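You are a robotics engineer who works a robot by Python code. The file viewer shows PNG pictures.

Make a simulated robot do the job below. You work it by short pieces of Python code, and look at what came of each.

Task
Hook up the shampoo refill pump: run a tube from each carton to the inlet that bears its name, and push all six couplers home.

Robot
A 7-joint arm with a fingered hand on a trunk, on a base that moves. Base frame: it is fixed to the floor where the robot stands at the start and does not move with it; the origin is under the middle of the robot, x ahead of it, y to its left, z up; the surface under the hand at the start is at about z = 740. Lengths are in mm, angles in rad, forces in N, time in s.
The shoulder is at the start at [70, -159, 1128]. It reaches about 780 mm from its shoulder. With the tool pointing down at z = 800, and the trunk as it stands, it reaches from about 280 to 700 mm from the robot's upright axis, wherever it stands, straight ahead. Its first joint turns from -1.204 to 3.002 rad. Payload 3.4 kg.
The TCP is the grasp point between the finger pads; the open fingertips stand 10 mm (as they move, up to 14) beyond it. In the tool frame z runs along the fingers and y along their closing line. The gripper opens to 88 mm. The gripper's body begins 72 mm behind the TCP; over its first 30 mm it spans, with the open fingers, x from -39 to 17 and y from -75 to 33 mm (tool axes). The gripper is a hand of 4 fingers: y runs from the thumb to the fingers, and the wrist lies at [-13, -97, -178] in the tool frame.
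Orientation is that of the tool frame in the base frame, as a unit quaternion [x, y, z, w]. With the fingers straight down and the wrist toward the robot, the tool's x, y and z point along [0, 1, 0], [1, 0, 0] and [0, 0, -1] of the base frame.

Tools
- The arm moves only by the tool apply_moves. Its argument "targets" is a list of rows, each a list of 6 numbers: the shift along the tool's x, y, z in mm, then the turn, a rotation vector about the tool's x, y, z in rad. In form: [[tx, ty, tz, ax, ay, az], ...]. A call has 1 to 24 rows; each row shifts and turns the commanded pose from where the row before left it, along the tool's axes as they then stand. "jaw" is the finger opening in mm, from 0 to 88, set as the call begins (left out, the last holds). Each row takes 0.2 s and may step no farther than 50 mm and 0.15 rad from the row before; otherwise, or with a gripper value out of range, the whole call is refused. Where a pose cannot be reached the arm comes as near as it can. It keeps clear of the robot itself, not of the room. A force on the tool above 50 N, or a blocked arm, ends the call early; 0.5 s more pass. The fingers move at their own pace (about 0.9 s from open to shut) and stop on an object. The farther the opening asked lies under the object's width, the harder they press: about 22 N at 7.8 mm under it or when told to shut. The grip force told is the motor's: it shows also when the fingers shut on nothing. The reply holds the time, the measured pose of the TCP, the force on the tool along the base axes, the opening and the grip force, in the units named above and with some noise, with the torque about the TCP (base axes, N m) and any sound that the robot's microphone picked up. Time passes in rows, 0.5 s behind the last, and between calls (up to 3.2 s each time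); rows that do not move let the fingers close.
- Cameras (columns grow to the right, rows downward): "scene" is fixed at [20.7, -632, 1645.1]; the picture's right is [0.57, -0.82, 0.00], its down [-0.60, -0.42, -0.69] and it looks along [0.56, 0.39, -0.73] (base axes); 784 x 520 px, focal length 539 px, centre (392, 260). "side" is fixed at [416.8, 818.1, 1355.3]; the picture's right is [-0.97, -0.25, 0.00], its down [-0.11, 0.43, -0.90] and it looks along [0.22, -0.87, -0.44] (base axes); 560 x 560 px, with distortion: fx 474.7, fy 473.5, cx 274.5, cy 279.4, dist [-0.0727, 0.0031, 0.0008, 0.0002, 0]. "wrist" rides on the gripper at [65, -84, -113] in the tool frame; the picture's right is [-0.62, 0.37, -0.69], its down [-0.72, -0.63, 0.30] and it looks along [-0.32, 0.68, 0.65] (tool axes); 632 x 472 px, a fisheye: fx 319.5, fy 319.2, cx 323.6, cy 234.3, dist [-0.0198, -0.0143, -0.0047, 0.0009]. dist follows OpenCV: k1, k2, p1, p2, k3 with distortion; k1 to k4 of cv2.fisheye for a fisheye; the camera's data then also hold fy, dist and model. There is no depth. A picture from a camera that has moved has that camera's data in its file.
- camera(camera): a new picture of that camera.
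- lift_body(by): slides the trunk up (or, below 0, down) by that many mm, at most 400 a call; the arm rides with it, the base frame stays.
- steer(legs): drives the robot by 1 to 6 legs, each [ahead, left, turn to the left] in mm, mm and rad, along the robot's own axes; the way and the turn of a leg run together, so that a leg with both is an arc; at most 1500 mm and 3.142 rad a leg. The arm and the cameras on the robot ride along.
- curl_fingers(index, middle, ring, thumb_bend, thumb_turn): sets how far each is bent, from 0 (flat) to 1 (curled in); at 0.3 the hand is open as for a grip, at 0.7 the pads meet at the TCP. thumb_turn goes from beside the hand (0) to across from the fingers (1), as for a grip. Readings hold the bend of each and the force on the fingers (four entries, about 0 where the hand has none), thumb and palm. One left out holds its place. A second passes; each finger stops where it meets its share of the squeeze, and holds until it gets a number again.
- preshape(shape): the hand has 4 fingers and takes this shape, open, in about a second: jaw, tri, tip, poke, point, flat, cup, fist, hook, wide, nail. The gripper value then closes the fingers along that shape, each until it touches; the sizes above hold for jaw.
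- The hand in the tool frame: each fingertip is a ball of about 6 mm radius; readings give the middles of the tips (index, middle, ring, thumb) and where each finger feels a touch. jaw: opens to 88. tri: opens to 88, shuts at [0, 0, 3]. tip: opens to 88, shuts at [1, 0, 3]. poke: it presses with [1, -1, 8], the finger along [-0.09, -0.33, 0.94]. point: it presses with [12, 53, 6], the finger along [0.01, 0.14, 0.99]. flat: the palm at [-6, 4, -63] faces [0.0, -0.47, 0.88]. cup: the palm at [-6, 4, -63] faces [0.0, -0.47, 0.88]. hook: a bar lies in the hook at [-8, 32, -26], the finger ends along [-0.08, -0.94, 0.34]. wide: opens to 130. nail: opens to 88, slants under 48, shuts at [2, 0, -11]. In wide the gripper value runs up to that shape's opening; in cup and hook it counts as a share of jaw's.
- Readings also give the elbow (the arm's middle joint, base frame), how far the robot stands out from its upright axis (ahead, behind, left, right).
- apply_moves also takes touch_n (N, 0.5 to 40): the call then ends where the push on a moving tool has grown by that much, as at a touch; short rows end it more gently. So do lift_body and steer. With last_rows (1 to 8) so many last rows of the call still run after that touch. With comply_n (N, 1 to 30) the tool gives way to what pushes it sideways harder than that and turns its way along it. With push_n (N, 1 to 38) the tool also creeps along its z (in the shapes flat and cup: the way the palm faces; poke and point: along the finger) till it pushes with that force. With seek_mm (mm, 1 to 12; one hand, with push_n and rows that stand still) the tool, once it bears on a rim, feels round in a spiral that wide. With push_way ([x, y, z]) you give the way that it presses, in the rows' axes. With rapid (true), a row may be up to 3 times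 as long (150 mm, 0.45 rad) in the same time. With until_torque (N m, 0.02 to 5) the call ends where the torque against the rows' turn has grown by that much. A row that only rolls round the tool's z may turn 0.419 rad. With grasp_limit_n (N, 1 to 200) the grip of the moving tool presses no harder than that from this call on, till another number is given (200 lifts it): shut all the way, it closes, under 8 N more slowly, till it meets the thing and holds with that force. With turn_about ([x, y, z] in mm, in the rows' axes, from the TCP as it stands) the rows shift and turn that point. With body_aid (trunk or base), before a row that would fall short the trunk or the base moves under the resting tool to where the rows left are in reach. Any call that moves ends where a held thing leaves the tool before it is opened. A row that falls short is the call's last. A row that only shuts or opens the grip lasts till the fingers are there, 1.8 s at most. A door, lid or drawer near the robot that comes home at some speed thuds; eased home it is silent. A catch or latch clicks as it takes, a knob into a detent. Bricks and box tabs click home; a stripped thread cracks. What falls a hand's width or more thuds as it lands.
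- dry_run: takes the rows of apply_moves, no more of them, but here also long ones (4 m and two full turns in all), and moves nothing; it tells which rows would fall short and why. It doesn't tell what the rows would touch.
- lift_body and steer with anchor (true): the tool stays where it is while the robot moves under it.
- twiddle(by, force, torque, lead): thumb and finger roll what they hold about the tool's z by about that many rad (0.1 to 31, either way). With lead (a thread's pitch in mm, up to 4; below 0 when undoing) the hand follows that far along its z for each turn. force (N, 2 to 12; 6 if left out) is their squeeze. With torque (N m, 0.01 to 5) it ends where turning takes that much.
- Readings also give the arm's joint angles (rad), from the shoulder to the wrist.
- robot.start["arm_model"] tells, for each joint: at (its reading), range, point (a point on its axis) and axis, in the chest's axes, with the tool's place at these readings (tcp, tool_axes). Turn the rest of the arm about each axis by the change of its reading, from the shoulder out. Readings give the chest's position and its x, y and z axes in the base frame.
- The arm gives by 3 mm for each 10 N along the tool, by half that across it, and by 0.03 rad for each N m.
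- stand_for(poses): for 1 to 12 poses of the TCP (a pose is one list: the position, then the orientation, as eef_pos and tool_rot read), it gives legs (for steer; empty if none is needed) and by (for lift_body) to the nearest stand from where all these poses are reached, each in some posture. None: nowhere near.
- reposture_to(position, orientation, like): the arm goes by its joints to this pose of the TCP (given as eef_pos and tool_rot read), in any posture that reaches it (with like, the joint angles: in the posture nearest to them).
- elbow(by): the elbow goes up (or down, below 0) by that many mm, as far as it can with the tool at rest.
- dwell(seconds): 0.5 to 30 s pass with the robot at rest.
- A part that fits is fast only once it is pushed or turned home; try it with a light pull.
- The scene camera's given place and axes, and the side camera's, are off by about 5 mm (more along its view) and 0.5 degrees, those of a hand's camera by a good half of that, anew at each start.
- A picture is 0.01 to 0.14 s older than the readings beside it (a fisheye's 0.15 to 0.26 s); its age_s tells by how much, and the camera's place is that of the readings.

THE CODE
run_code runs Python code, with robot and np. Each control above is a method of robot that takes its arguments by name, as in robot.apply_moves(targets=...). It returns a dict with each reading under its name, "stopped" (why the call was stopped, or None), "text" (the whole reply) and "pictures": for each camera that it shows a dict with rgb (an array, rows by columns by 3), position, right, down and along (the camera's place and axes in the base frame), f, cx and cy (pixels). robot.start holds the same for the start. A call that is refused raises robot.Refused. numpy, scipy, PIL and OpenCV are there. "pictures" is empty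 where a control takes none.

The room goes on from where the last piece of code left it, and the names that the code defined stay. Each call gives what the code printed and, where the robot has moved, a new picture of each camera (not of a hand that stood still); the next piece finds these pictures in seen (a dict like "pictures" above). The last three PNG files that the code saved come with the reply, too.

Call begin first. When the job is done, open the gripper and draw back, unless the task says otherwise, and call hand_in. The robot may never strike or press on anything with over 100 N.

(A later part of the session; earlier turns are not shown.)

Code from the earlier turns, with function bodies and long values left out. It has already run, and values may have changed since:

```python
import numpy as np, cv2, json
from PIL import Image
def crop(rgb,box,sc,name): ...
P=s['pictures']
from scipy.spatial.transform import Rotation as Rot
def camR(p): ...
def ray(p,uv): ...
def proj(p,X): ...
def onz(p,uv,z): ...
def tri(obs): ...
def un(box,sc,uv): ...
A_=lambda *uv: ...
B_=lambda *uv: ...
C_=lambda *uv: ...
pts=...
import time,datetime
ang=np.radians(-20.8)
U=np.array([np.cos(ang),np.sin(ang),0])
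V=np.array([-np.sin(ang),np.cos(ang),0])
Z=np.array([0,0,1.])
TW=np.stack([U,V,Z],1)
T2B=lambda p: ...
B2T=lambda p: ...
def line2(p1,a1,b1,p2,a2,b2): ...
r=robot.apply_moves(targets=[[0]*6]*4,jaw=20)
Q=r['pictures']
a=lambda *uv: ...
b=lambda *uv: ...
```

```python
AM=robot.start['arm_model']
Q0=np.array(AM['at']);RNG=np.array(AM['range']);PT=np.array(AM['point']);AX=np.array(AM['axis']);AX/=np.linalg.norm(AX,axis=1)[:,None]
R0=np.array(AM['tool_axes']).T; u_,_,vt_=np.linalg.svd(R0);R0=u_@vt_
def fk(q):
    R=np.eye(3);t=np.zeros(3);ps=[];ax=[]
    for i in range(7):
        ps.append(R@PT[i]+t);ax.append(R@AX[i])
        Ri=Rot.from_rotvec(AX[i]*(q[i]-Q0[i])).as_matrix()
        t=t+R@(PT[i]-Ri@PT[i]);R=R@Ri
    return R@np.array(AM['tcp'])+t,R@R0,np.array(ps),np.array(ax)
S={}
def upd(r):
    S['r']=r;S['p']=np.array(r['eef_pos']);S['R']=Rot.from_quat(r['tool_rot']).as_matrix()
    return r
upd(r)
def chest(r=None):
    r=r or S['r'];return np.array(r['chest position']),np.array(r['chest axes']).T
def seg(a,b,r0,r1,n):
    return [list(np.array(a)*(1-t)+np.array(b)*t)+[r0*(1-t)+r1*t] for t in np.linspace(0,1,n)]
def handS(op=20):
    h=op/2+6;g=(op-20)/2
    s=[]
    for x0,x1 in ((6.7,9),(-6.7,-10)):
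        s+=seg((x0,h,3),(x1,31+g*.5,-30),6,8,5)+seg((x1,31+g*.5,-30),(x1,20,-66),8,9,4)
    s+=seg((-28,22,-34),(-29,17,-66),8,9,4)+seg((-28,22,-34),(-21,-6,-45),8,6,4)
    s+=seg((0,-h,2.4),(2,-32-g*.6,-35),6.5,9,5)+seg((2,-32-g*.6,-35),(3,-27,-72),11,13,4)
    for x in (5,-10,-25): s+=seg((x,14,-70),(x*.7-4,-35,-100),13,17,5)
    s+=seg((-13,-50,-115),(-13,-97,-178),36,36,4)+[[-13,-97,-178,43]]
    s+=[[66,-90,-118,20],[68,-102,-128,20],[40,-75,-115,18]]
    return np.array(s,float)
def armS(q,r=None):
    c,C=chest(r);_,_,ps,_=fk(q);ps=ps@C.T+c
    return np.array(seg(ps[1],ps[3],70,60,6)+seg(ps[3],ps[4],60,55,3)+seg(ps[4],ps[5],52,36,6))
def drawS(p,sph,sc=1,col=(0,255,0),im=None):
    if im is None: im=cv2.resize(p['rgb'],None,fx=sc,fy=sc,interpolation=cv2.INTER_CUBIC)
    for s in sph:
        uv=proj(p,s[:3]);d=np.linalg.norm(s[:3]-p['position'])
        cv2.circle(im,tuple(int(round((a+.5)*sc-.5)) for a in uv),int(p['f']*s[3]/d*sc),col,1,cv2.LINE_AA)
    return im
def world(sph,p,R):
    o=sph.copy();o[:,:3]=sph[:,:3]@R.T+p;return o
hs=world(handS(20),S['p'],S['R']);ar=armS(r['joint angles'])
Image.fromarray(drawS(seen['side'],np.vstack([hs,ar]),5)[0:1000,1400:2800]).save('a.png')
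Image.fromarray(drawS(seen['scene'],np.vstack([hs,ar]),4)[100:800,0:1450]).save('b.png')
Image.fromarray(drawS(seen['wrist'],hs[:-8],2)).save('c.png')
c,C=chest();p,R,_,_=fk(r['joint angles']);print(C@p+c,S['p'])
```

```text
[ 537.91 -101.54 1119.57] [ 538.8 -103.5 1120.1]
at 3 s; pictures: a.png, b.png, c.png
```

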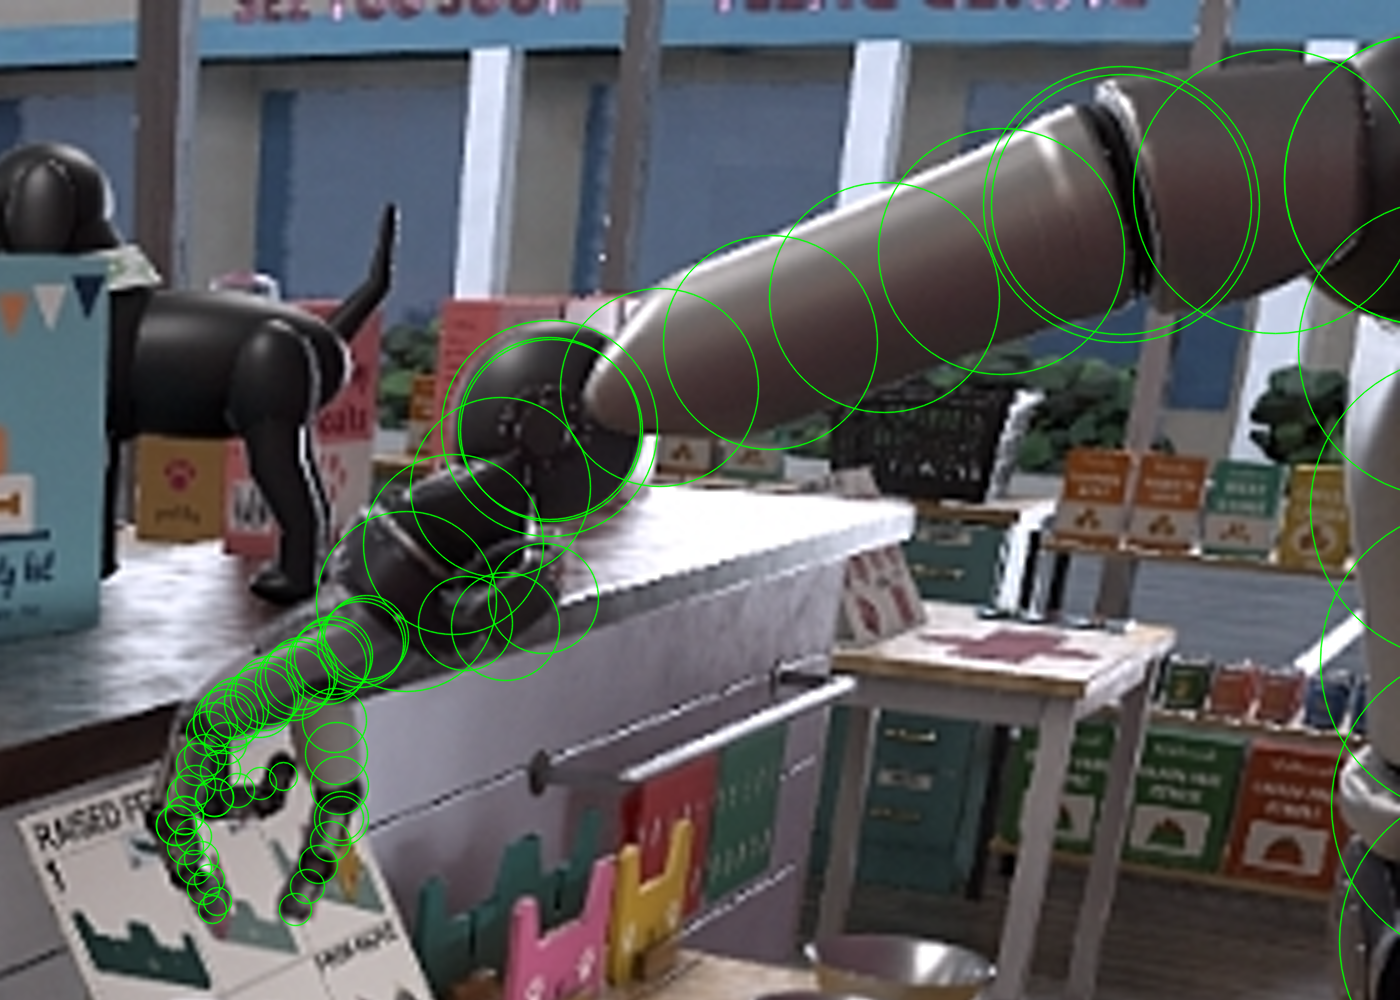

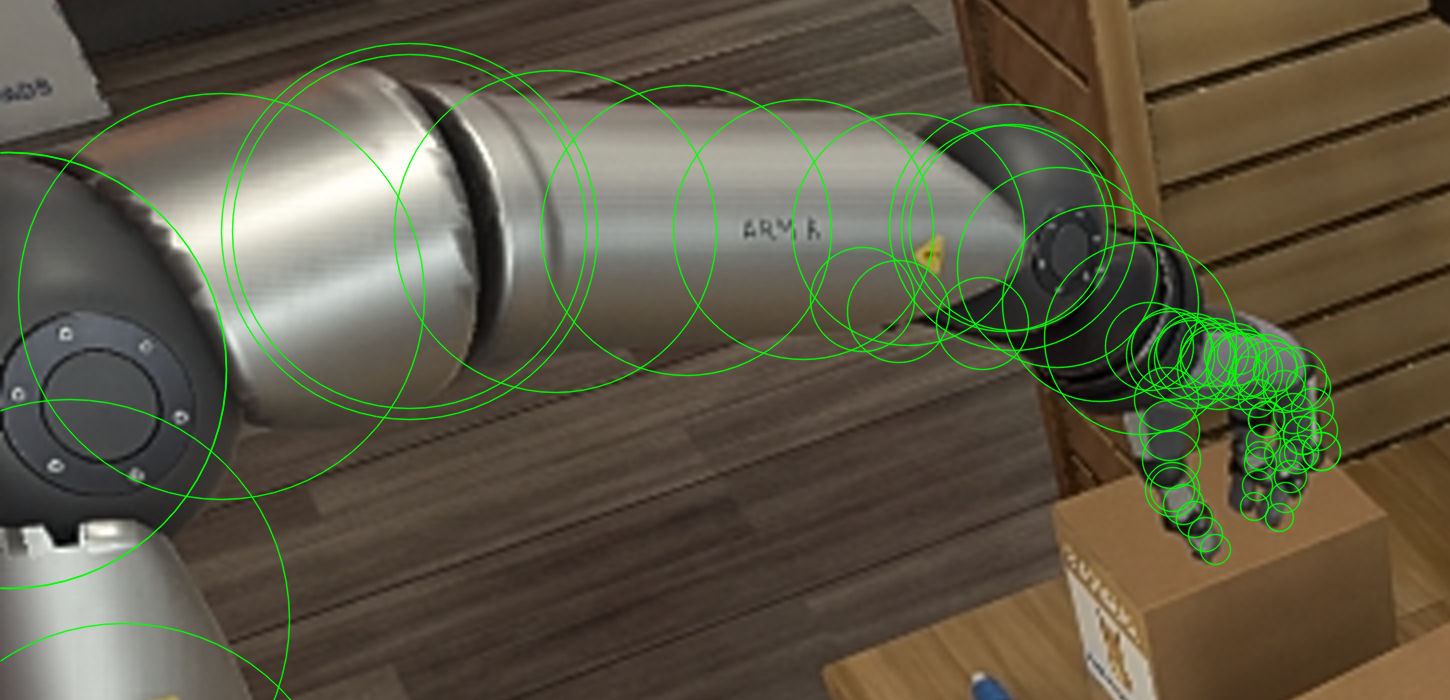

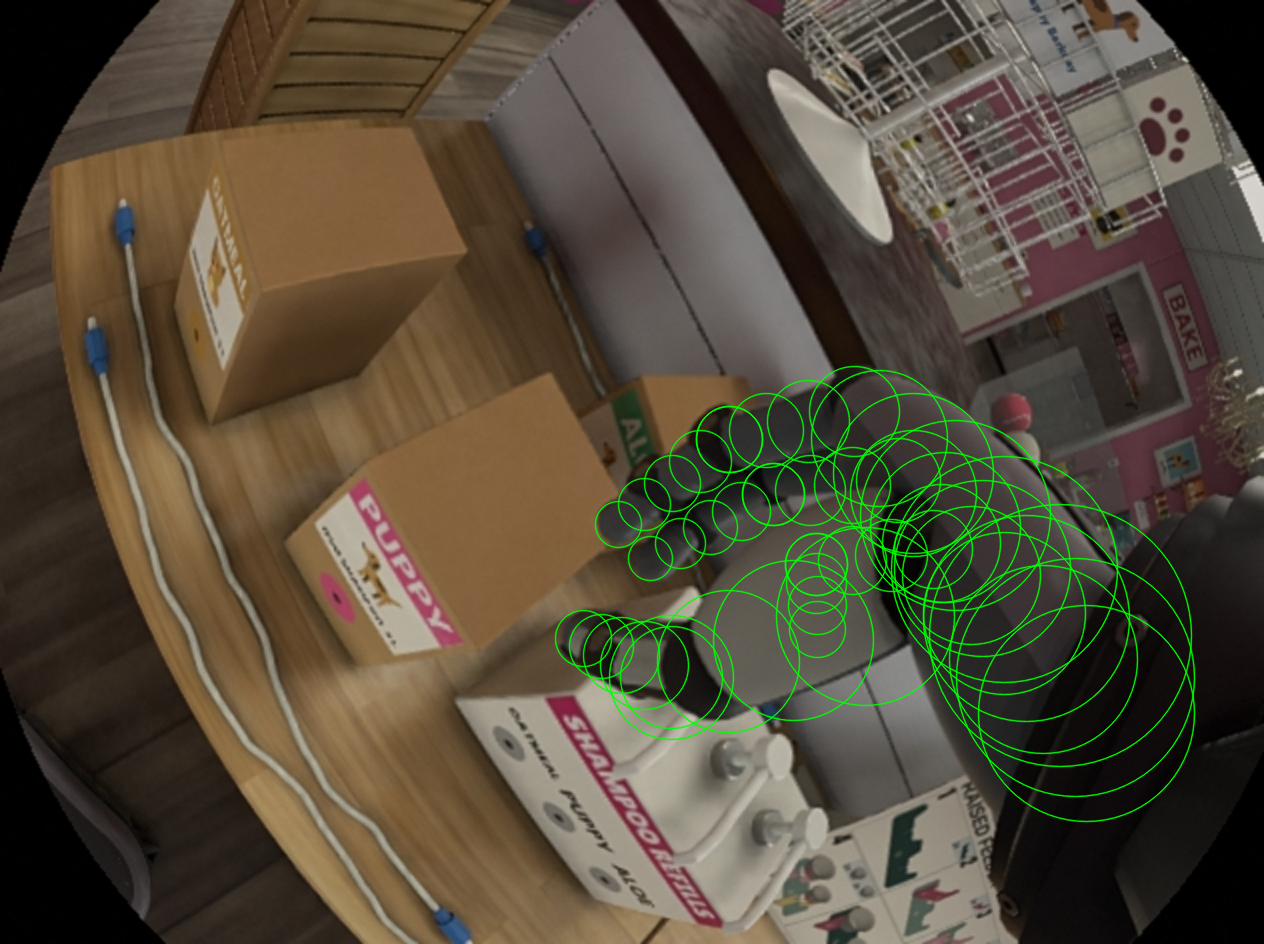

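```python
TZ=742.
BOX={ # table coords: centre u,v, yaw deg, half u, half v, z0, z1
'oat':[639,340,0.5,72,57,TZ,944],'puppy':[661,124.5,4.3,73,56.5,TZ,945],'aloe':[873,89.5,-14.3,74,56.5,TZ,945],
'pump':[726,-124,0,75,122,TZ,918],'heads':[688,-124,0,66,100,925,975],
'table':[745,129,0,288,465,700,TZ],'table2':[745,-820,0,288,470,700,TZ],'wall':[1135,0,0,100,1500,0,1020],'counter':[1175,0,0,200,1500,1015,1062],
'board':[950,-560,0,85,210,TZ,1010],'rack':[1250,330,0,200,220,1062,1700]}
def dists(sph,skip=()):
    c=sph[:,:3]@TW;out={}
    for k,(u,v,yw,hu,hv,z0,z1) in BOX.items():
        if k in skip: continue
        a=np.radians(yw);d=c-[u,v,(z0+z1)/2]
        l=np.stack([d[:,0]*np.cos(a)+d[:,1]*np.sin(a),-d[:,0]*np.sin(a)+d[:,1]*np.cos(a),d[:,2]],1)
        e=np.abs(l)-[hu,hv,(z1-z0)/2]
        sd=np.linalg.norm(np.maximum(e,0),axis=1)+np.minimum(e.max(1),0)-sph[:,3]
        i=sd.argmin();out[k]=(round(float(sd[i]),1),int(i))
    return out
def near(sph,lim=30,skip=()): return {k:v for k,v in dists(sph,skip).items() if v[0]<lim}
def ori(psi,th=0,phi=0,s=1,pitch=0):
    # nose azimuth psi (table), hand leaning back th, roll phi toward upright; s=+1 nose on tool +x
    a=np.radians(psi);n=U*np.cos(a)+V*np.sin(a);t=np.radians(th)
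    x=s*(n*np.cos(t)+Z*np.sin(t));z=n*np.sin(t)-Z*np.cos(t);y=np.cross(z,x)
    R=np.stack([x,y,z],1)
    R=Rot.from_rotvec(n*s*np.radians(phi)).as_matrix()@R
    return Rot.from_rotvec(np.cross(n,Z)*np.radians(pitch)).as_matrix()@R
def ik(p,R,q,ch=None,it=40):
    c,C=ch or chest();pl=C.T@(p-c);Rl=C.T@R;q=np.array(q,float)
    for _ in range(it):
        pp,RR,ps,ax=fk(q);e=np.r_[(pl-pp)/300,Rot.from_matrix(Rl@RR.T).as_rotvec()]
        if np.abs(e).max()<1e-3: break
        J=np.vstack([np.cross(ax,pp-ps).T/300,ax.T])
        dq=J.T@np.linalg.solve(J@J.T+1e-3*np.eye(6),e)
        lim=((q<=RNG[:,0]+1e-6)&(dq<0))|((q>=RNG[:,1]-1e-6)&(dq>0))
        if lim.any():
            J[:,lim]=0;dq=J.T@np.linalg.solve(J@J.T+1e-3*np.eye(6),e)
        q=np.clip(q+dq*min(1,.3/(np.abs(dq).max()+1e-9)),RNG[:,0],RNG[:,1])
    return q,np.abs(e).max()
def path(p0,R0_,p1,R1,step=30,astep=.1):
    rv=Rot.from_matrix(R0_.T@R1).as_rotvec()
    n=max(1,int(np.ceil(max(np.linalg.norm(p1-p0)/step,np.linalg.norm(rv)/astep))))
    return [(p0+(p1-p0)*i/n,R0_@Rot.from_rotvec(rv*i/n).as_matrix()) for i in range(1,n+1)]
def rows_of(ps,p0,R0_):
    o=[]
    for p,R in ps:
        o.append([float(a) for a in np.r_[R0_.T@(p-p0),Rot.from_matrix(R0_.T@R).as_rotvec()]]);p0,R0_=p,R
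    return o
S['cp'],S['cR']=S['p'].copy(),S['R'].copy()
def sync(): S['cp'],S['cR']=S['p'].copy(),S['R'].copy()
def st(r=None):
    r=r or S['r']
    F=np.array(r.get('mean force',r['ft_force']))
    ex=[l for l in r['text'].split('\n') if l.split(':')[0] not in ('time_s','eef_pos','tool_rot','ft_force','mean force','torque','opening','grasp_force','shape','bend','finger forces','fingertips','joint angles','elbow','trunk travel left (down, up)','robot x, y, heading','stands out','chest position','chest axes',"joints allow a turn about the tool's z of")]
    print('T',B2T(S['p']),'err',B2T(S['p']-S['cp']),'aerr',np.degrees(B2T(Rot.from_matrix(S['R']@S['cR'].T).as_rotvec())),'F',B2T(F),'op',r['opening'],'g',r['grasp_force'],'q',np.array(r['joint angles']),ex if ex else '')
def plan(wps,step=30,astep=.1):
    ps=[];p0,R0_=S['cp'],S['cR']
    for p,R in wps:
        p=T2B(p) if p is not None else p0;R=R0_ if R is None else R
        ps+=path(p0,R0_,p,R,step,astep);p0,R0_=p,R
    return ps
def check(ps,skip=(),op=None):
    q=S['r']['joint angles'];m={};H=handS(op or S['r']['opening']);we=0
    for p,R in ps:
        q,e=ik(p,R,q);we=max(we,e)
        for k,v in near(np.vstack([world(H,p,R),armS(q)]),30,skip).items():
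            if k not in m or v[0]<m[k][0]: m[k]=v
    return m,round(float(we),3),q
def dry(wps,**k):
    ps=plan(wps,15,.06);print(check(ps,**k))
    ps=plan(wps,120,.35)
    print(robot.dry_run(targets=rows_of(ps,S['cp'],S['cR']))['text'])
def go(wps,step=30,astep=.1,skip=(),minc=4,hold=0,quiet=False,**kw):
    m,we,q=check(plan(wps,12,.05),skip)
    if any(v[0]<minc for v in m.values()): raise Exception('too close %s'%m)
    ps=plan(wps,step,astep);ps+=[ps[-1]]*hold
    while ps:
        c,ps=ps[:24],ps[24:]
        r=upd(robot.apply_moves(targets=rows_of(c,S['cp'],S['cR']),**kw))
        S['cp'],S['cR']=c[-1]
        if r['stopped'] or np.linalg.norm(S['p']-S['cp'])>12:
            print('STOP',r['stopped']);st();sync();return False
    if not quiet: st()
    return True
def here(): return B2T(S['cp'])
PICS=[]
def snap(cam='wrist',wait=0):
    if wait: upd(robot.dwell(seconds=wait))
    r=robot.camera(camera=cam);p=r['pictures'][cam]
    if 'eef_pos' in r: upd(r)
    p['tp']=S['p'].copy();p['tR']=S['R'].copy();p['id']=len(PICS);PICS.append(p);return p
p=snap();print(p.keys())
for nm,pos,R in [('pump puppy',(633,-123.5,795),ori(0,30)),('pump oat',(633,-44,795),ori(0,30)),('pump oat',(633,-44,795),ori(0,30,15)),('pump oat',(633,-44,795),ori(0,35,25)),('pump oat -',(633,-44,795),ori(0,30,0,-1)),('puppy',(570,118,795),ori(4,30)),('puppy',(570,118,795),ori(4,20))]:
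    print(nm,near(world(handS(18),T2B(pos),R)),B2T(R@[-13,-97,-178]))
```

```text
dict_keys(['position', 'right', 'down', 'along', 'f', 'cx', 'cy', 'fy', 'dist', 'model', 'age_s', 'rgb', 'tp', 'tR', 'id'])
pump puppy {'pump': (3.3, 55), 'heads': (-25.2, 55)} [-100.26   97.    147.65]
pump oat {'puppy': (-12.7, 56), 'pump': (4.7, 0)} [-100.26   97.    147.65]
pump oat {'pump': (4.7, 0), 'heads': (6.5, 57)} [-100.26   55.48  167.73]
pump oat {'pump': (4.8, 0), 'heads': (-14.6, 55)} [-112.75   29.44  166.38]
pump oat - {'pump': (2.8, 18), 'heads': (6.6, 50)} [-77.74 -97.   160.65]
puppy {'puppy': (5.0, 0)} [-106.78   89.77  147.65]
puppy {'puppy': (5.0, 0)} [-79.68  91.66 162.82]
at 3 s; pictures: none, as the robot has not moved
```

```python
print(here())
dry([((480,-100,1000),ori(0,30)),((500,-200,850),None)])
dry([((480,-100,1000),ori(-90,30,0,-1)),((500,-200,850),None)])
dry([((480,-100,1000),ori(0,30,0,-1)),((500,-200,850),None)])
dry([((480,-100,1000),ori(0,30)),((480,-250,900),ori(-90,30)),((483,-270,770),None)])
```

```text
[ 540.44   94.58 1120.1 ]
({}, 0.092, array([ 2.06, -0.4 , -0.62,  2.11, -0.83, -0.  ,  3.  ]))
would fall short: row 7, 8 (row 7: the arm would meet the robot's body; short by 81.0 mm and 0.0 rad; another posture of the arm reaches the last pose; with body_aid the robot looks for a place from which the rows are in reach)
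fingertips at the last pose, as now bent (base frame): [[399.0, -381.0, 852.0], [386.0, -377.0, 845.0], [359.0, -343.0, 881.0], [403.0, -349.0, 849.0]]
({}, 0.001, array([ 2.35,  0.2 , -0.27,  2.22, -2.51, -0.69,  2.36]))
every row is in reach
fingertips at the last pose, as now bent (base frame): [[412.0, -364.0, 844.0], [408.0, -376.0, 852.0], [392.0, -356.0, 902.0], [381.0, -359.0, 849.0]]
({}, 0.001, array([ 2.66,  2.34,  0.64,  1.96, -1.65, -1.21, -1.53]))
every row is in reach
fingertips at the last pose, as now bent (base frame): [[396.0, -347.0, 844.0], [409.0, -351.0, 852.0], [389.0, -367.0, 902.0], [391.0, -379.0, 849.0]]
({'heads': (-0.7, 54), 'pump': (28.0, 54), 'table': (16.1, 9)}, 0.092, array([ 1.52, -0.03, -0.86,  1.19,  0.49, -1.28,  3.  ]))
would fall short: row 7, 8, 9, 10, 11, 12, 13 (row 7: the arm would meet the robot's body; short by 11.0 mm and 0.087 rad; another posture of the arm reaches the last pose; with body_aid the robot looks for a place from which the rows are in reach)
fingertips at the last pose, as now bent (base frame): [[338.0, -425.0, 772.0], [342.0, -413.0, 765.0], [376.0, -386.0, 801.0], [370.0, -430.0, 769.0]]
at 3 s; pictures: scene, wrist, side
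```

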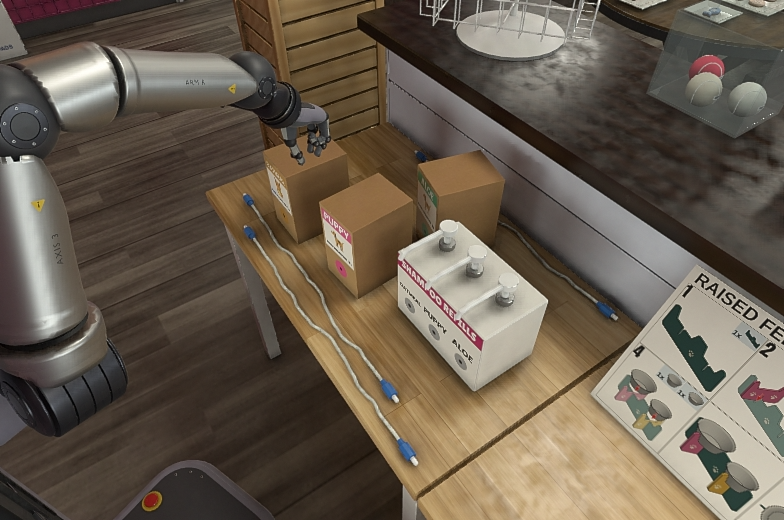

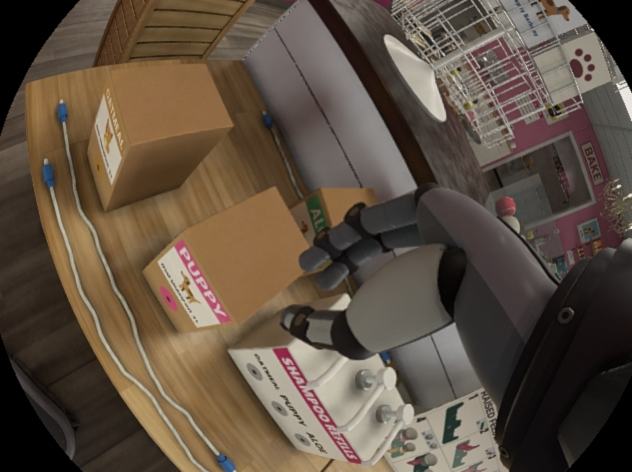

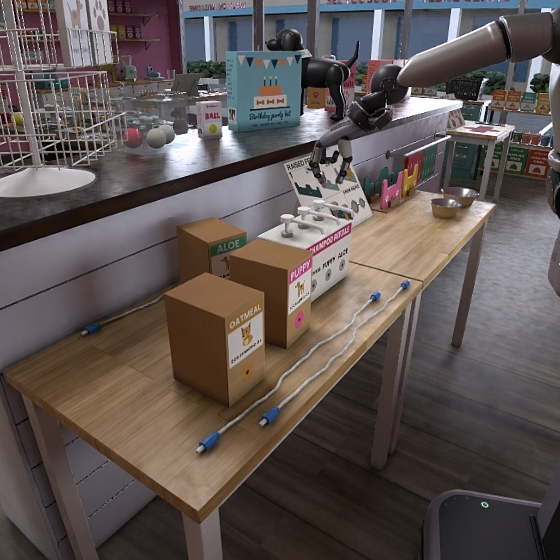

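```python
def chT(u,v,hd,z=1126):
    a=ang+np.radians(hd);return T2B((u,v,z)),Rot.from_rotvec([0,0,a]).as_matrix()
rng=np.random.default_rng(0)
def margin(q): return np.minimum(q-RNG[:,0],RNG[:,1]-q)
def sols(pos,R,ch,n=30,k=3):
    out=[]
    for i in range(n):
        q0=RNG[:,0]+(RNG[:,1]-RNG[:,0])*rng.uniform(.1,.9,7)
        q,e=ik(T2B(pos),R,q0,ch,60)
        if e<2e-3: out.append((margin(q).min(),q))
    out.sort(key=lambda a:-a[0]);return out[:k]
ch=chT(0,0,0,1150)
for nm,pos,R in [('ins+',(633,-123,795),ori(0,35)),('ins-',(633,-123,795),ori(0,35,0,-1)),('pickR-',(500,-200,755),ori(-90,30,0,-1)),('pickR+',(500,-200,755),ori(-90,30)),('pickL+',(500,0,755),ori(90,30))]:
    print(nm)
    for m,q in sols(pos,R,ch,40,6):
        _,_,ps,_=fk(q);print('  ',round(m,2),q,'elbow',B2T(ch[1]@ps[3]+ch[0]))
```

```text
ins+
   0.64 [ 1.4   0.23  1.05  1.1   0.82  1.36 -0.13] elbow [ 340.77 -198.61 1088.81]
   0.62 [ 1.36  0.25  1.13  1.1   0.76  1.39 -0.16] elbow [ 337.93 -203.12 1080.14]
   0.55 [ 1.25  0.29  1.35  1.1   0.59  1.46 -0.25] elbow [ 328.96 -211.68 1056.47]
   0.54 [ 1.22  0.3   1.39  1.1   0.55  1.47 -0.27] elbow [ 326.7  -212.73 1051.  ]
   0.53 [ 1.2   0.3   1.43  1.1   0.51  1.48 -0.29] elbow [ 324.68 -213.47 1046.32]
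   0.52 [ 1.18  0.3   1.47  1.1   0.49  1.49 -0.3 ] elbow [ 323.13 -213.88 1042.83]
ins-
   0.96 [ 1.32  0.67  1.27  1.1  -0.63 -0.44 -2.04] elbow [ 297.26 -309.18 1084.81]
   0.95 [ 1.33  0.66  1.25  1.1  -0.6  -0.43 -2.05] elbow [ 298.02 -308.71 1086.39]
   0.84 [ 1.4   0.64  1.13  1.1  -0.42 -0.41 -2.17] elbow [ 303.21 -304.91 1097.24]
   0.8 [1.06 0.68 1.77 1.1  1.96 0.6  1.35] elbow [ 277.93 -311.11 1040.21]
   0.72 [1.16 0.68 1.58 1.1  2.14 0.53 1.28] elbow [ 285.14 -312.54 1057.42]
   0.68 [ 1.72  0.28  0.22  1.1  -1.99  0.58  0.09] elbow [ 341.16 -229.35 1162.56]
pickR-
   0.76 [ 1.56  0.61  0.76  1.75  0.52  1.19 -1.58] elbow [ 310.27 -301.47 1128.47]
   0.76 [ 1.46  0.68  0.91  1.75  0.46  1.24 -1.68] elbow [ 297.34 -317.07 1107.74]
   0.76 [ 1.44  0.69  0.93  1.75  0.45  1.25 -1.7 ] elbow [ 295.41 -318.97 1104.72]
   0.76 [ 1.73  0.4   0.47  1.75  0.63  1.06 -1.36] elbow [ 332.85 -254.87 1167.68]
   0.76 [ 1.64  0.53  0.64  1.75  0.57  1.14 -1.49] elbow [ 320.09 -285.32 1144.94]
   0.73 [ 1.77  0.32  0.4   1.75  0.67  1.01 -1.28] elbow [ 338.01 -236.7  1177.75]
pickR+
pickL+
   0.81 [ 0.89  0.73  1.62  1.7   0.38  0.59 -1.51] elbow [ 246.71 -324.43 1009.25]
   0.81 [ 0.95  0.74  1.55  1.7   0.36  0.58 -1.44] elbow [ 253.04 -324.57 1017.75]
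   0.81 [ 1.53  0.52  0.76  1.7  -0.04  0.49 -0.45] elbow [ 320.62 -280.44 1119.09]
   0.81 [ 1.31  0.66  1.07  1.7   0.16  0.5  -0.92] elbow [ 294.3  -309.89 1076.76]
   0.81 [ 1.46  0.57  0.86  1.7   0.03  0.49 -0.61] elbow [ 312.54 -291.98 1105.53]
   0.81 [ 1.03  0.73  1.44  1.71  0.33  0.56 -1.33] elbow [ 262.83 -323.64 1031.18]
at 3 s; pictures: none, as the robot has not moved
```

```python
def repo(pos,R,like):
    r=upd(robot.reposture_to(position=[float(a) for a in T2B(pos)],orientation=[float(a) for a in Rot.from_matrix(R).as_quat()],like=[float(a) for a in like]))
    S['cp'],S['cR']=T2B(pos),R;st()
q,e=ik(T2B((540,-50,1090)),ori(90,0),[1.6,.55,.85,1.7,.3,.8,-1.0]);print(q,e)
repo((540,-50,1090),ori(90,0),q)
print(S['r']['text'])
dry([((470,-130,950),ori(90,0)),((490,-200,830),None)])
```

```text
[ 2.71  1.04  0.7   2.    1.5   1.26 -1.96] 0.0003297976532596284
T [ 539.42  -49.47 1090.4 ] err [-0.58  0.53  0.4 ] aerr [0.07 0.09 0.02] F [ 0.52 -0.23 -0.2 ] op 19.9 g 0.0 q [ 2.74  1.02  0.67  2.01  1.51  1.24 -1.95] 
time_s: 6.3
eef_pos: [486.7, -237.8, 1090.4]
tool_rot: [0.823, 0.568, 0.0, -0.001]
ft_force: [0.4, -0.4, -0.2]
torque: [-0.03, 0.01, 0.01]
opening: 19.9
grasp_force: 0.0
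shape: tri
bend: [0.61, 0.61, 0.95, 0.6, 1.0]
finger forces: [0.0, 0.1, 0.1, 0.0, 0.0, 0.0]
fingertips: [[6.7, 14.8, 3.1], [-6.7, 16.0, 3.0], [-20.8, -5.9, -47.5], [-0.2, -15.8, 2.4]]
joint angles: [2.737, 1.019, 0.668, 2.009, 1.513, 1.244, -1.95]
elbow: [152.4, -390.0, 1267.8]
trunk travel left (down, up): [-750.0, 90.0]
robot x, y, heading: [-1.3, -1.2, -0.003]
stands out: [532.0, 225.0, 222.0, 466.0]
chest position: [-0.1, -2.0, 1125.9]
chest axes: [[1.0, 0.0, -0.0003], [0.0, 1.0, 0.0015], [0.0003, -0.0015, 1.0]]
({}, 0.0, array([ 2.53,  2.17,  0.47,  2.21,  0.64,  1.17, -2.43]))
every row is in reach
fingertips at the last pose, as now bent (base frame): [[404.0, -359.0, 827.0], [400.0, -373.0, 827.0], [374.0, -378.0, 877.0], [372.0, -355.0, 828.0]]
at 6 s; pictures: scene, wrist, side
```

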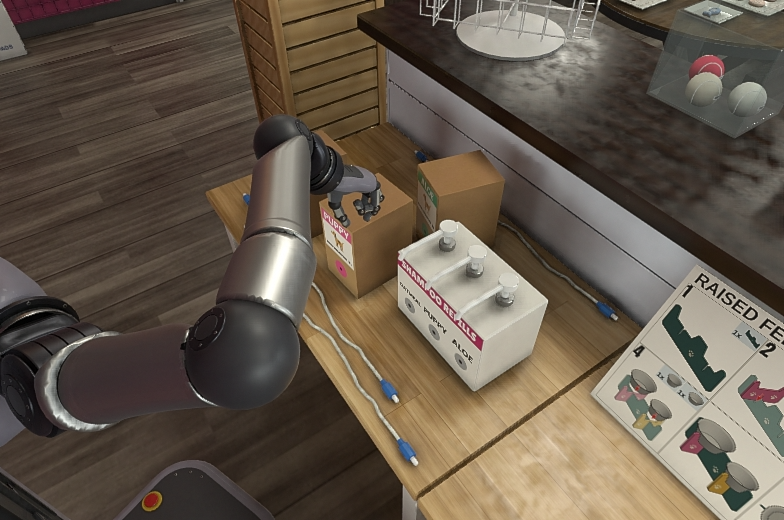

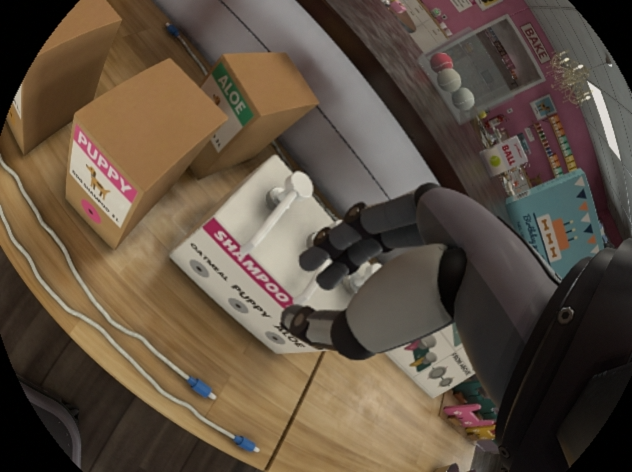

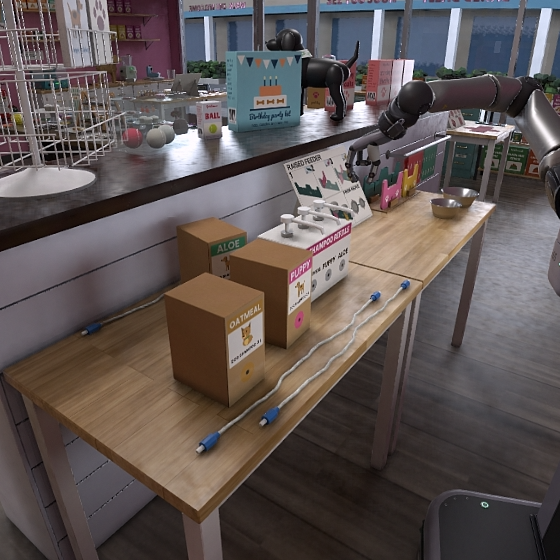

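```python
snap()
go([((480,-130,950),ori(90,0))]);snap(wait=.5)
go([((520,-200,830),None)]);p1=snap(wait=.5)
r=upd(robot.elbow(by=-120));st();print(r['elbow'])
go([((524,-205,785),None)]);p2=snap(wait=.5)
def up(p,sc=2,box=None):
    rgb=p['rgb']
    if box: rgb=rgb[box[1]:box[3],box[0]:box[2]]
    return cv2.resize(rgb,None,fx=sc,fy=sc,interpolation=cv2.INTER_CUBIC)
def save(im,n): Image.fromarray(im).save(n+'.png')
save(up(p1),'a');save(up(p2),'b')
```

```text
T [ 478.33 -132.8   950.  ] err [-1.67 -2.8   0.  ] aerr [0.   0.   0.02] F [-0.27  0.43 -0.6 ] op 19.9 g 0.1 q [ 2.59  1.78  0.62  2.4   0.93  1.42 -2.08] 
T [ 518.7  -200.47  830.9 ] err [-1.3  -0.47  0.9 ] aerr [0.   0.   0.02] F [-0.29  0.21  0.  ] op 19.9 g 0.1 q [ 2.45  1.89  0.44  2.1   0.72  1.02 -2.24] 
T [ 520.65 -200.27  831.3 ] err [ 0.65 -0.27  1.3 ] aerr [0.   0.   0.02] F [-0.23 -0.52  0.1 ] op 19.9 g 0.1 q [ 2.87  2.44  0.39  2.09  0.55  1.35 -2.72] 
[39.2, -348.2, 923.2]
T [ 524.8 -205.   787. ] err [ 0.8 -0.   2. ] aerr [0.   0.   0.02] F [0.38 0.68 1.  ] op 19.9 g 0.0 q [ 2.8   2.36  0.3   1.99  0.54  1.15 -2.64]
at 14 s; pictures: scene, wrist, side, a.png, b.png
```

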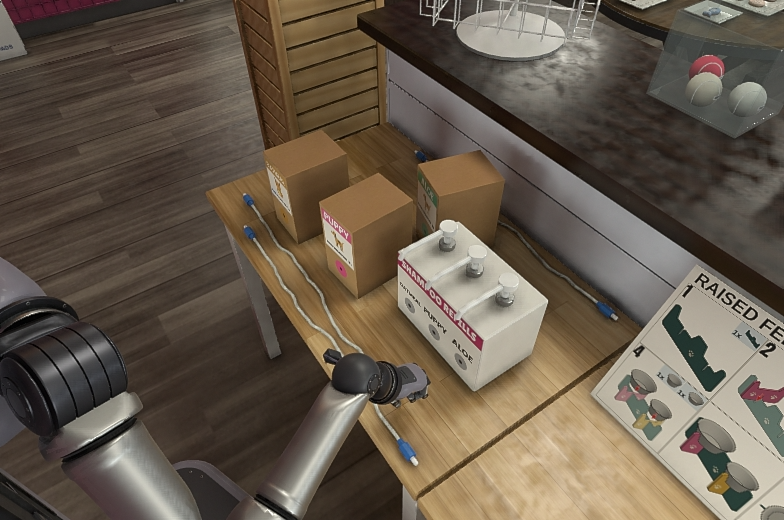

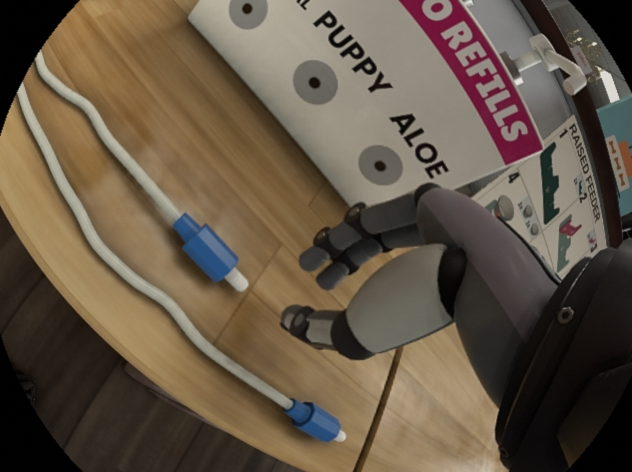

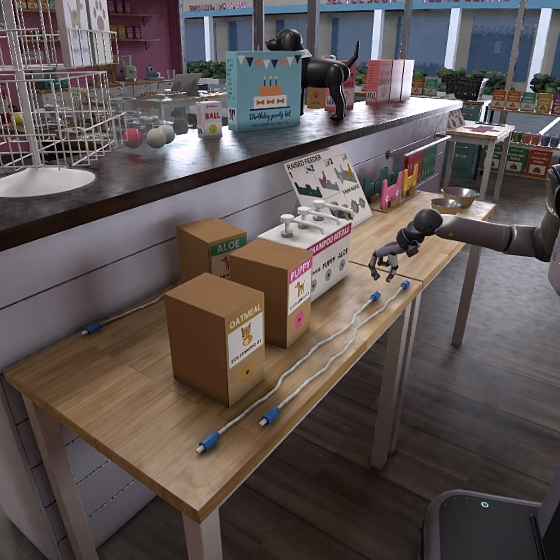

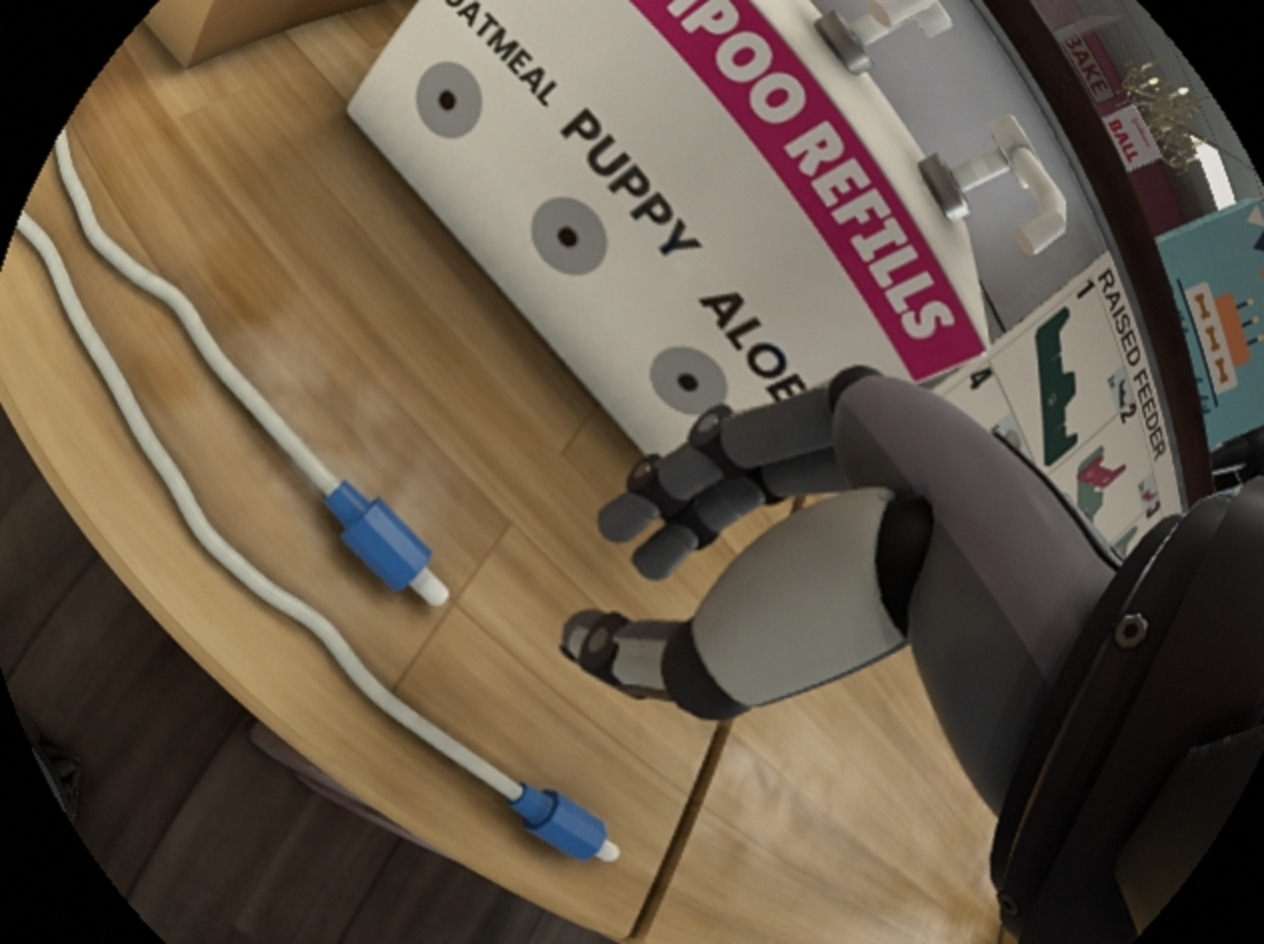

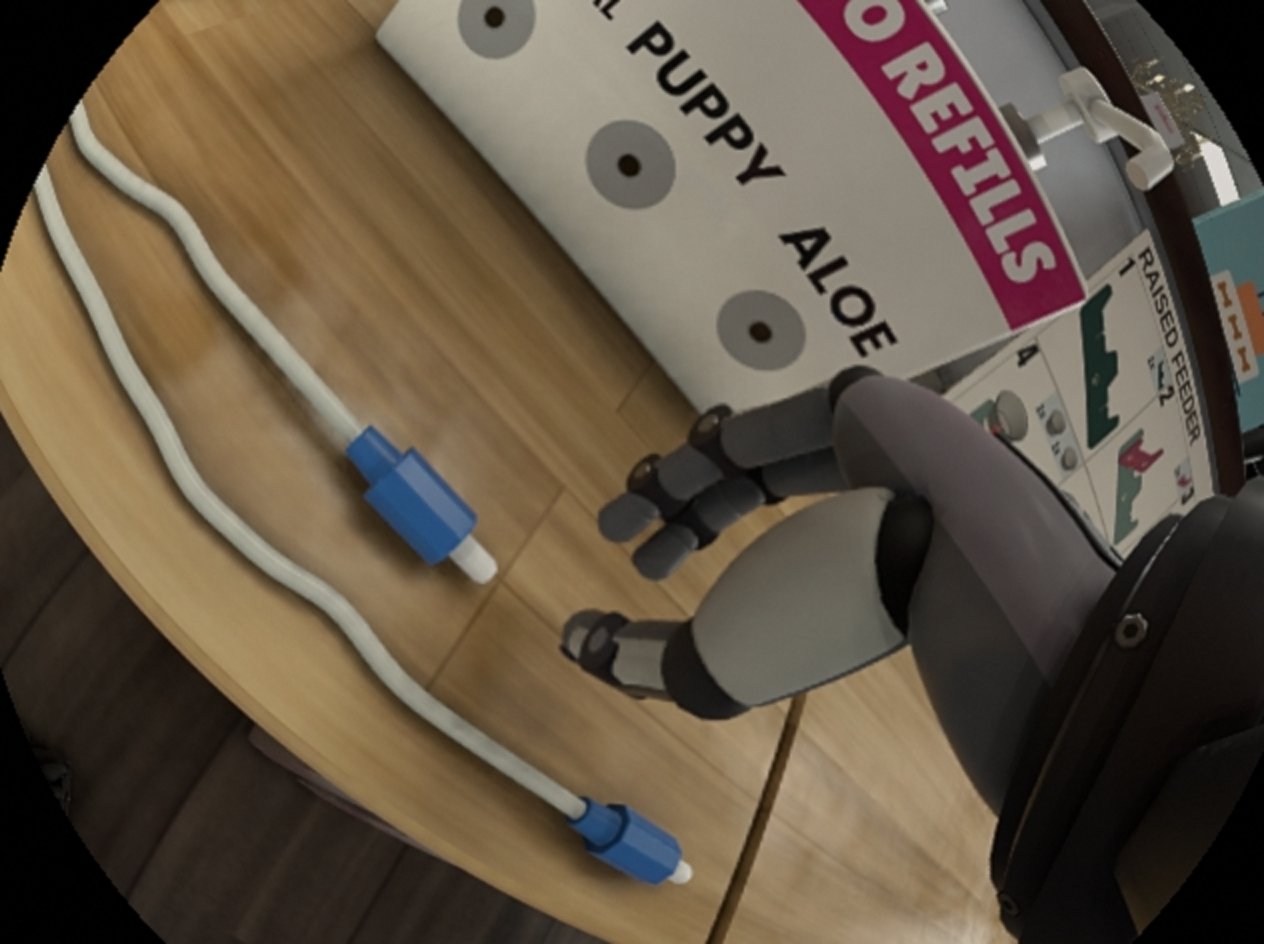

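```python
go([((470,-200,900),None)])
r=upd(robot.lift_body(by=60));sync();st();print(r['chest position'])
def jcheck(q1,q0=None):
    q0=np.array(S['r']['joint angles']) if q0 is None else q0;c,C=chest();m={};H=handS(S['r']['opening']);tr=[]
    for t in np.linspace(0,1,25):
        q=q0+(q1-q0)*t;p,R,_,_=fk(q);p=C@p+c;R=C@R;tr.append(B2T(p))
        for k,v in near(np.vstack([world(H,p,R),armS(q)]),100).items():
            if k not in m or v[0]<m[k][0]: m[k]=v
    tr=np.array(tr);return m,tr.min(0),tr.max(0)
for pos in [(470,-200,960),(480,-150,930)]:
  for m,q in sols(pos,ori(90,0),chest(),40,6):
    print(pos,round(m,2),q,jcheck(q))
```

```text
T [ 470.18 -200.61  899.8 ] err [ 0.18 -0.61 -0.2 ] aerr [ 0.09 -0.07  0.02] F [-0.58  0.96  0.2 ] op 19.9 g 0.1 q [ 2.51  2.19  0.71  2.36  0.79  1.39 -2.48] 
T [ 468.89 -201.42  959.  ] err [0. 0. 0.] aerr [0. 0. 0.] F [0.24 0.2  0.5 ] op 19.9 g 0.1 q [ 2.51  2.2   0.7   2.36  0.79  1.39 -2.48] 
[0.4, -1.3, 1188.1]
(470, -200, 960) 0.15 [ 2.5   2.19  0.71  2.36 -2.35 -1.38  0.67] ({'heads': (80.2, 0)}, array([ 462.65, -204.03,  959.94]), array([ 572.25,  -38.94, 1183.83]))
(470, -200, 960) 0.15 [ 1.45  1.91  1.47  2.36  0.89  0.99 -2.11] ({}, array([ 465.88, -234.26,  959.83]), array([ 470.25, -200.  ,  966.67]))
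(470, -200, 960) 0.15 [ 1.1   1.92  1.75  2.36  0.89  0.91 -2.02] ({}, array([ 463.18, -250.85,  959.57]), array([ 470.81, -200.  ,  971.65]))
(470, -200, 960) 0.15 [ 1.08  1.92  1.78  2.36  0.89  0.9  -2.02] ({}, array([ 462.92, -252.23,  959.54]), array([ 470.85, -200.01,  972.11]))
(470, -200, 960) 0.15 [ 2.55  0.13 -0.69  2.36  2.37 -0.57 -2.52] ({}, array([ 329.79, -200.19,  882.34]), array([471.16, -22.64, 960.19]))
(470, -200, 960) 0.15 [ 2.4  -0.05 -0.77  2.36 -0.87  0.74  0.88] ({'heads': (72.1, 4)}, array([ 469.13, -200.19,  910.33]), array([522.67, -95.53, 960.96]))
(480, -150, 930) 0.17 [ 1.34  1.7   1.47  2.34 -2.42 -1.05  1.28] ({'heads': (79.5, 0)}, array([ 446.63, -225.42,  930.  ]), array([ 571.55,  -35.26, 1146.92]))
(480, -150, 930) 0.17 [ 2.43  0.05 -0.5   2.34  2.66 -0.59 -2.6 ] ({}, array([ 325.94, -200.19,  878.89]), array([480.  ,  -9.57, 959.94]))
(480, -150, 930) 0.17 [ 0.85  1.71  1.94  2.34 -2.42 -1.01  1.34] ({'heads': (83.4, 0)}, array([ 448.53, -241.33,  930.  ]), array([ 569.15,  -49.32, 1148.18]))
(480, -150, 930) 0.17 [ 2.78  0.81 -0.34  2.34 -2.67 -0.59  2.14] ({'heads': (70.1, 0)}, array([ 402.56, -200.19,  914.59]), array([ 579.95,   67.57, 1127.49]))
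(480, -150, 930) 0.17 [ 0.37  1.76  2.37  2.34 -2.42 -0.95  1.42] ({'heads': (89.8, 0)}, array([ 449.64, -259.21,  930.04]), array([ 565.55,  -62.78, 1150.03]))
(480, -150, 930) 0.17 [ 0.79  1.71  1.99  2.34 -2.42 -1.    1.34] ({'heads': (84.1, 0)}, array([ 448.57, -243.37,  929.91]), array([ 568.79,  -50.76, 1148.36]))
at 17 s; pictures: scene, wrist, side
```

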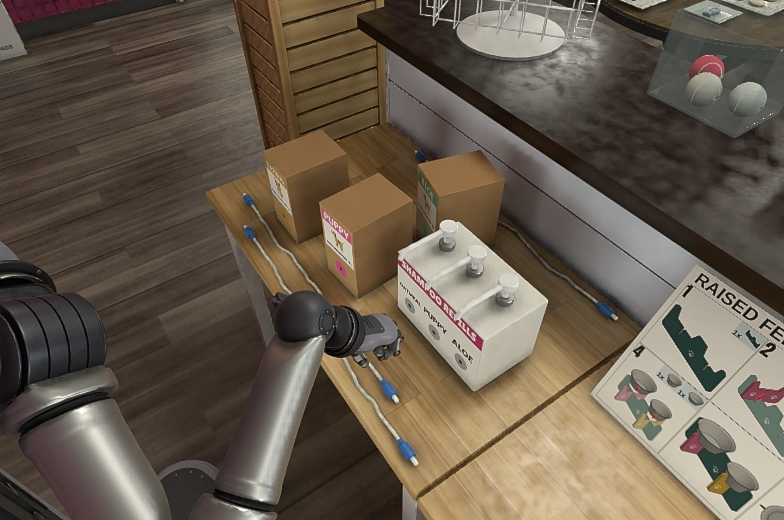

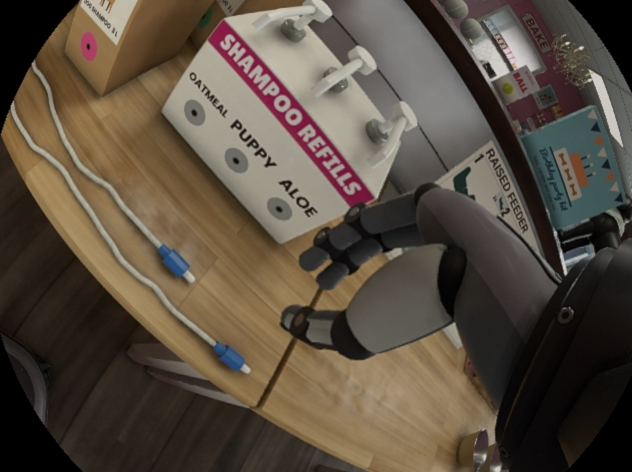

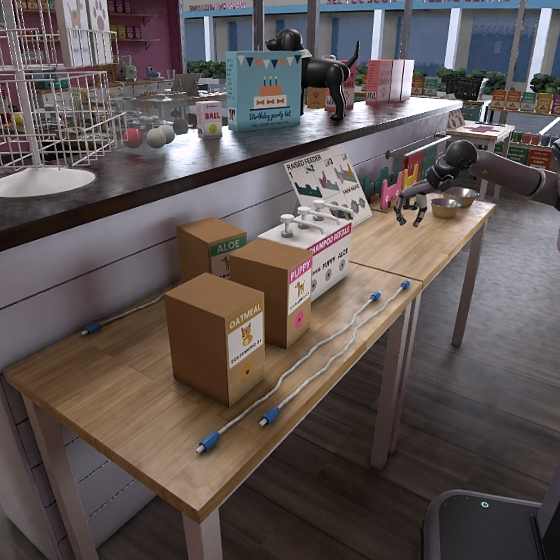

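```python
snap()
repo((470,-200,960),ori(90,0),[1.1,1.92,1.75,2.36,.89,.91,-2.02])
r=upd(robot.steer(legs=[[0,0,float(ang)]]));sync();st();print(r['robot x, y, heading'],r['chest position'])
go([((520,-150,880),ori(90,0))]);snap(wait=.5)
dry([((540,-150,850),ori(45,20)),((570,-170,830),ori(0,35))])
```

```text
T [ 470.45 -201.04  960.5 ] err [ 0.45 -1.04  0.5 ] aerr [-0.03  0.16  0.18] F [-0.34 -0.24 -0.1 ] op 19.9 g 0.1 q [ 1.58  1.89  1.26  2.34  0.79  0.97 -2.08] 
T [ 370.19 -353.59  960.7 ] err [0. 0. 0.] aerr [0. 0. 0.] F [ 0.52 -0.23  0.5 ] op 19.9 g 0.0 q [ 1.58  1.89  1.26  2.34  0.79  0.97 -2.08] 
[0.9, -2.6, -0.36] [-1.3, -0.9, 1215.5]
T [ 519.41 -150.25  878.6 ] err [-0.59 -0.25 -1.4 ] aerr [-0.16 -0.03  0.02] F [-0.38  0.71  0.7 ] op 19.9 g 0.0 q [ 1.49  0.94  1.17  1.89  0.67  0.9  -1.76] 
({}, 0.001, array([ 1.08,  0.56,  1.49,  1.47,  0.38,  1.58, -0.2 ]))
every row is in reach
fingertips at the last pose, as now bent (base frame): [[474.0, -378.0, 831.0], [462.0, -374.0, 822.0], [432.0, -339.0, 855.0], [478.0, -346.0, 827.0]]
at 25 s; pictures: scene, wrist, side
```

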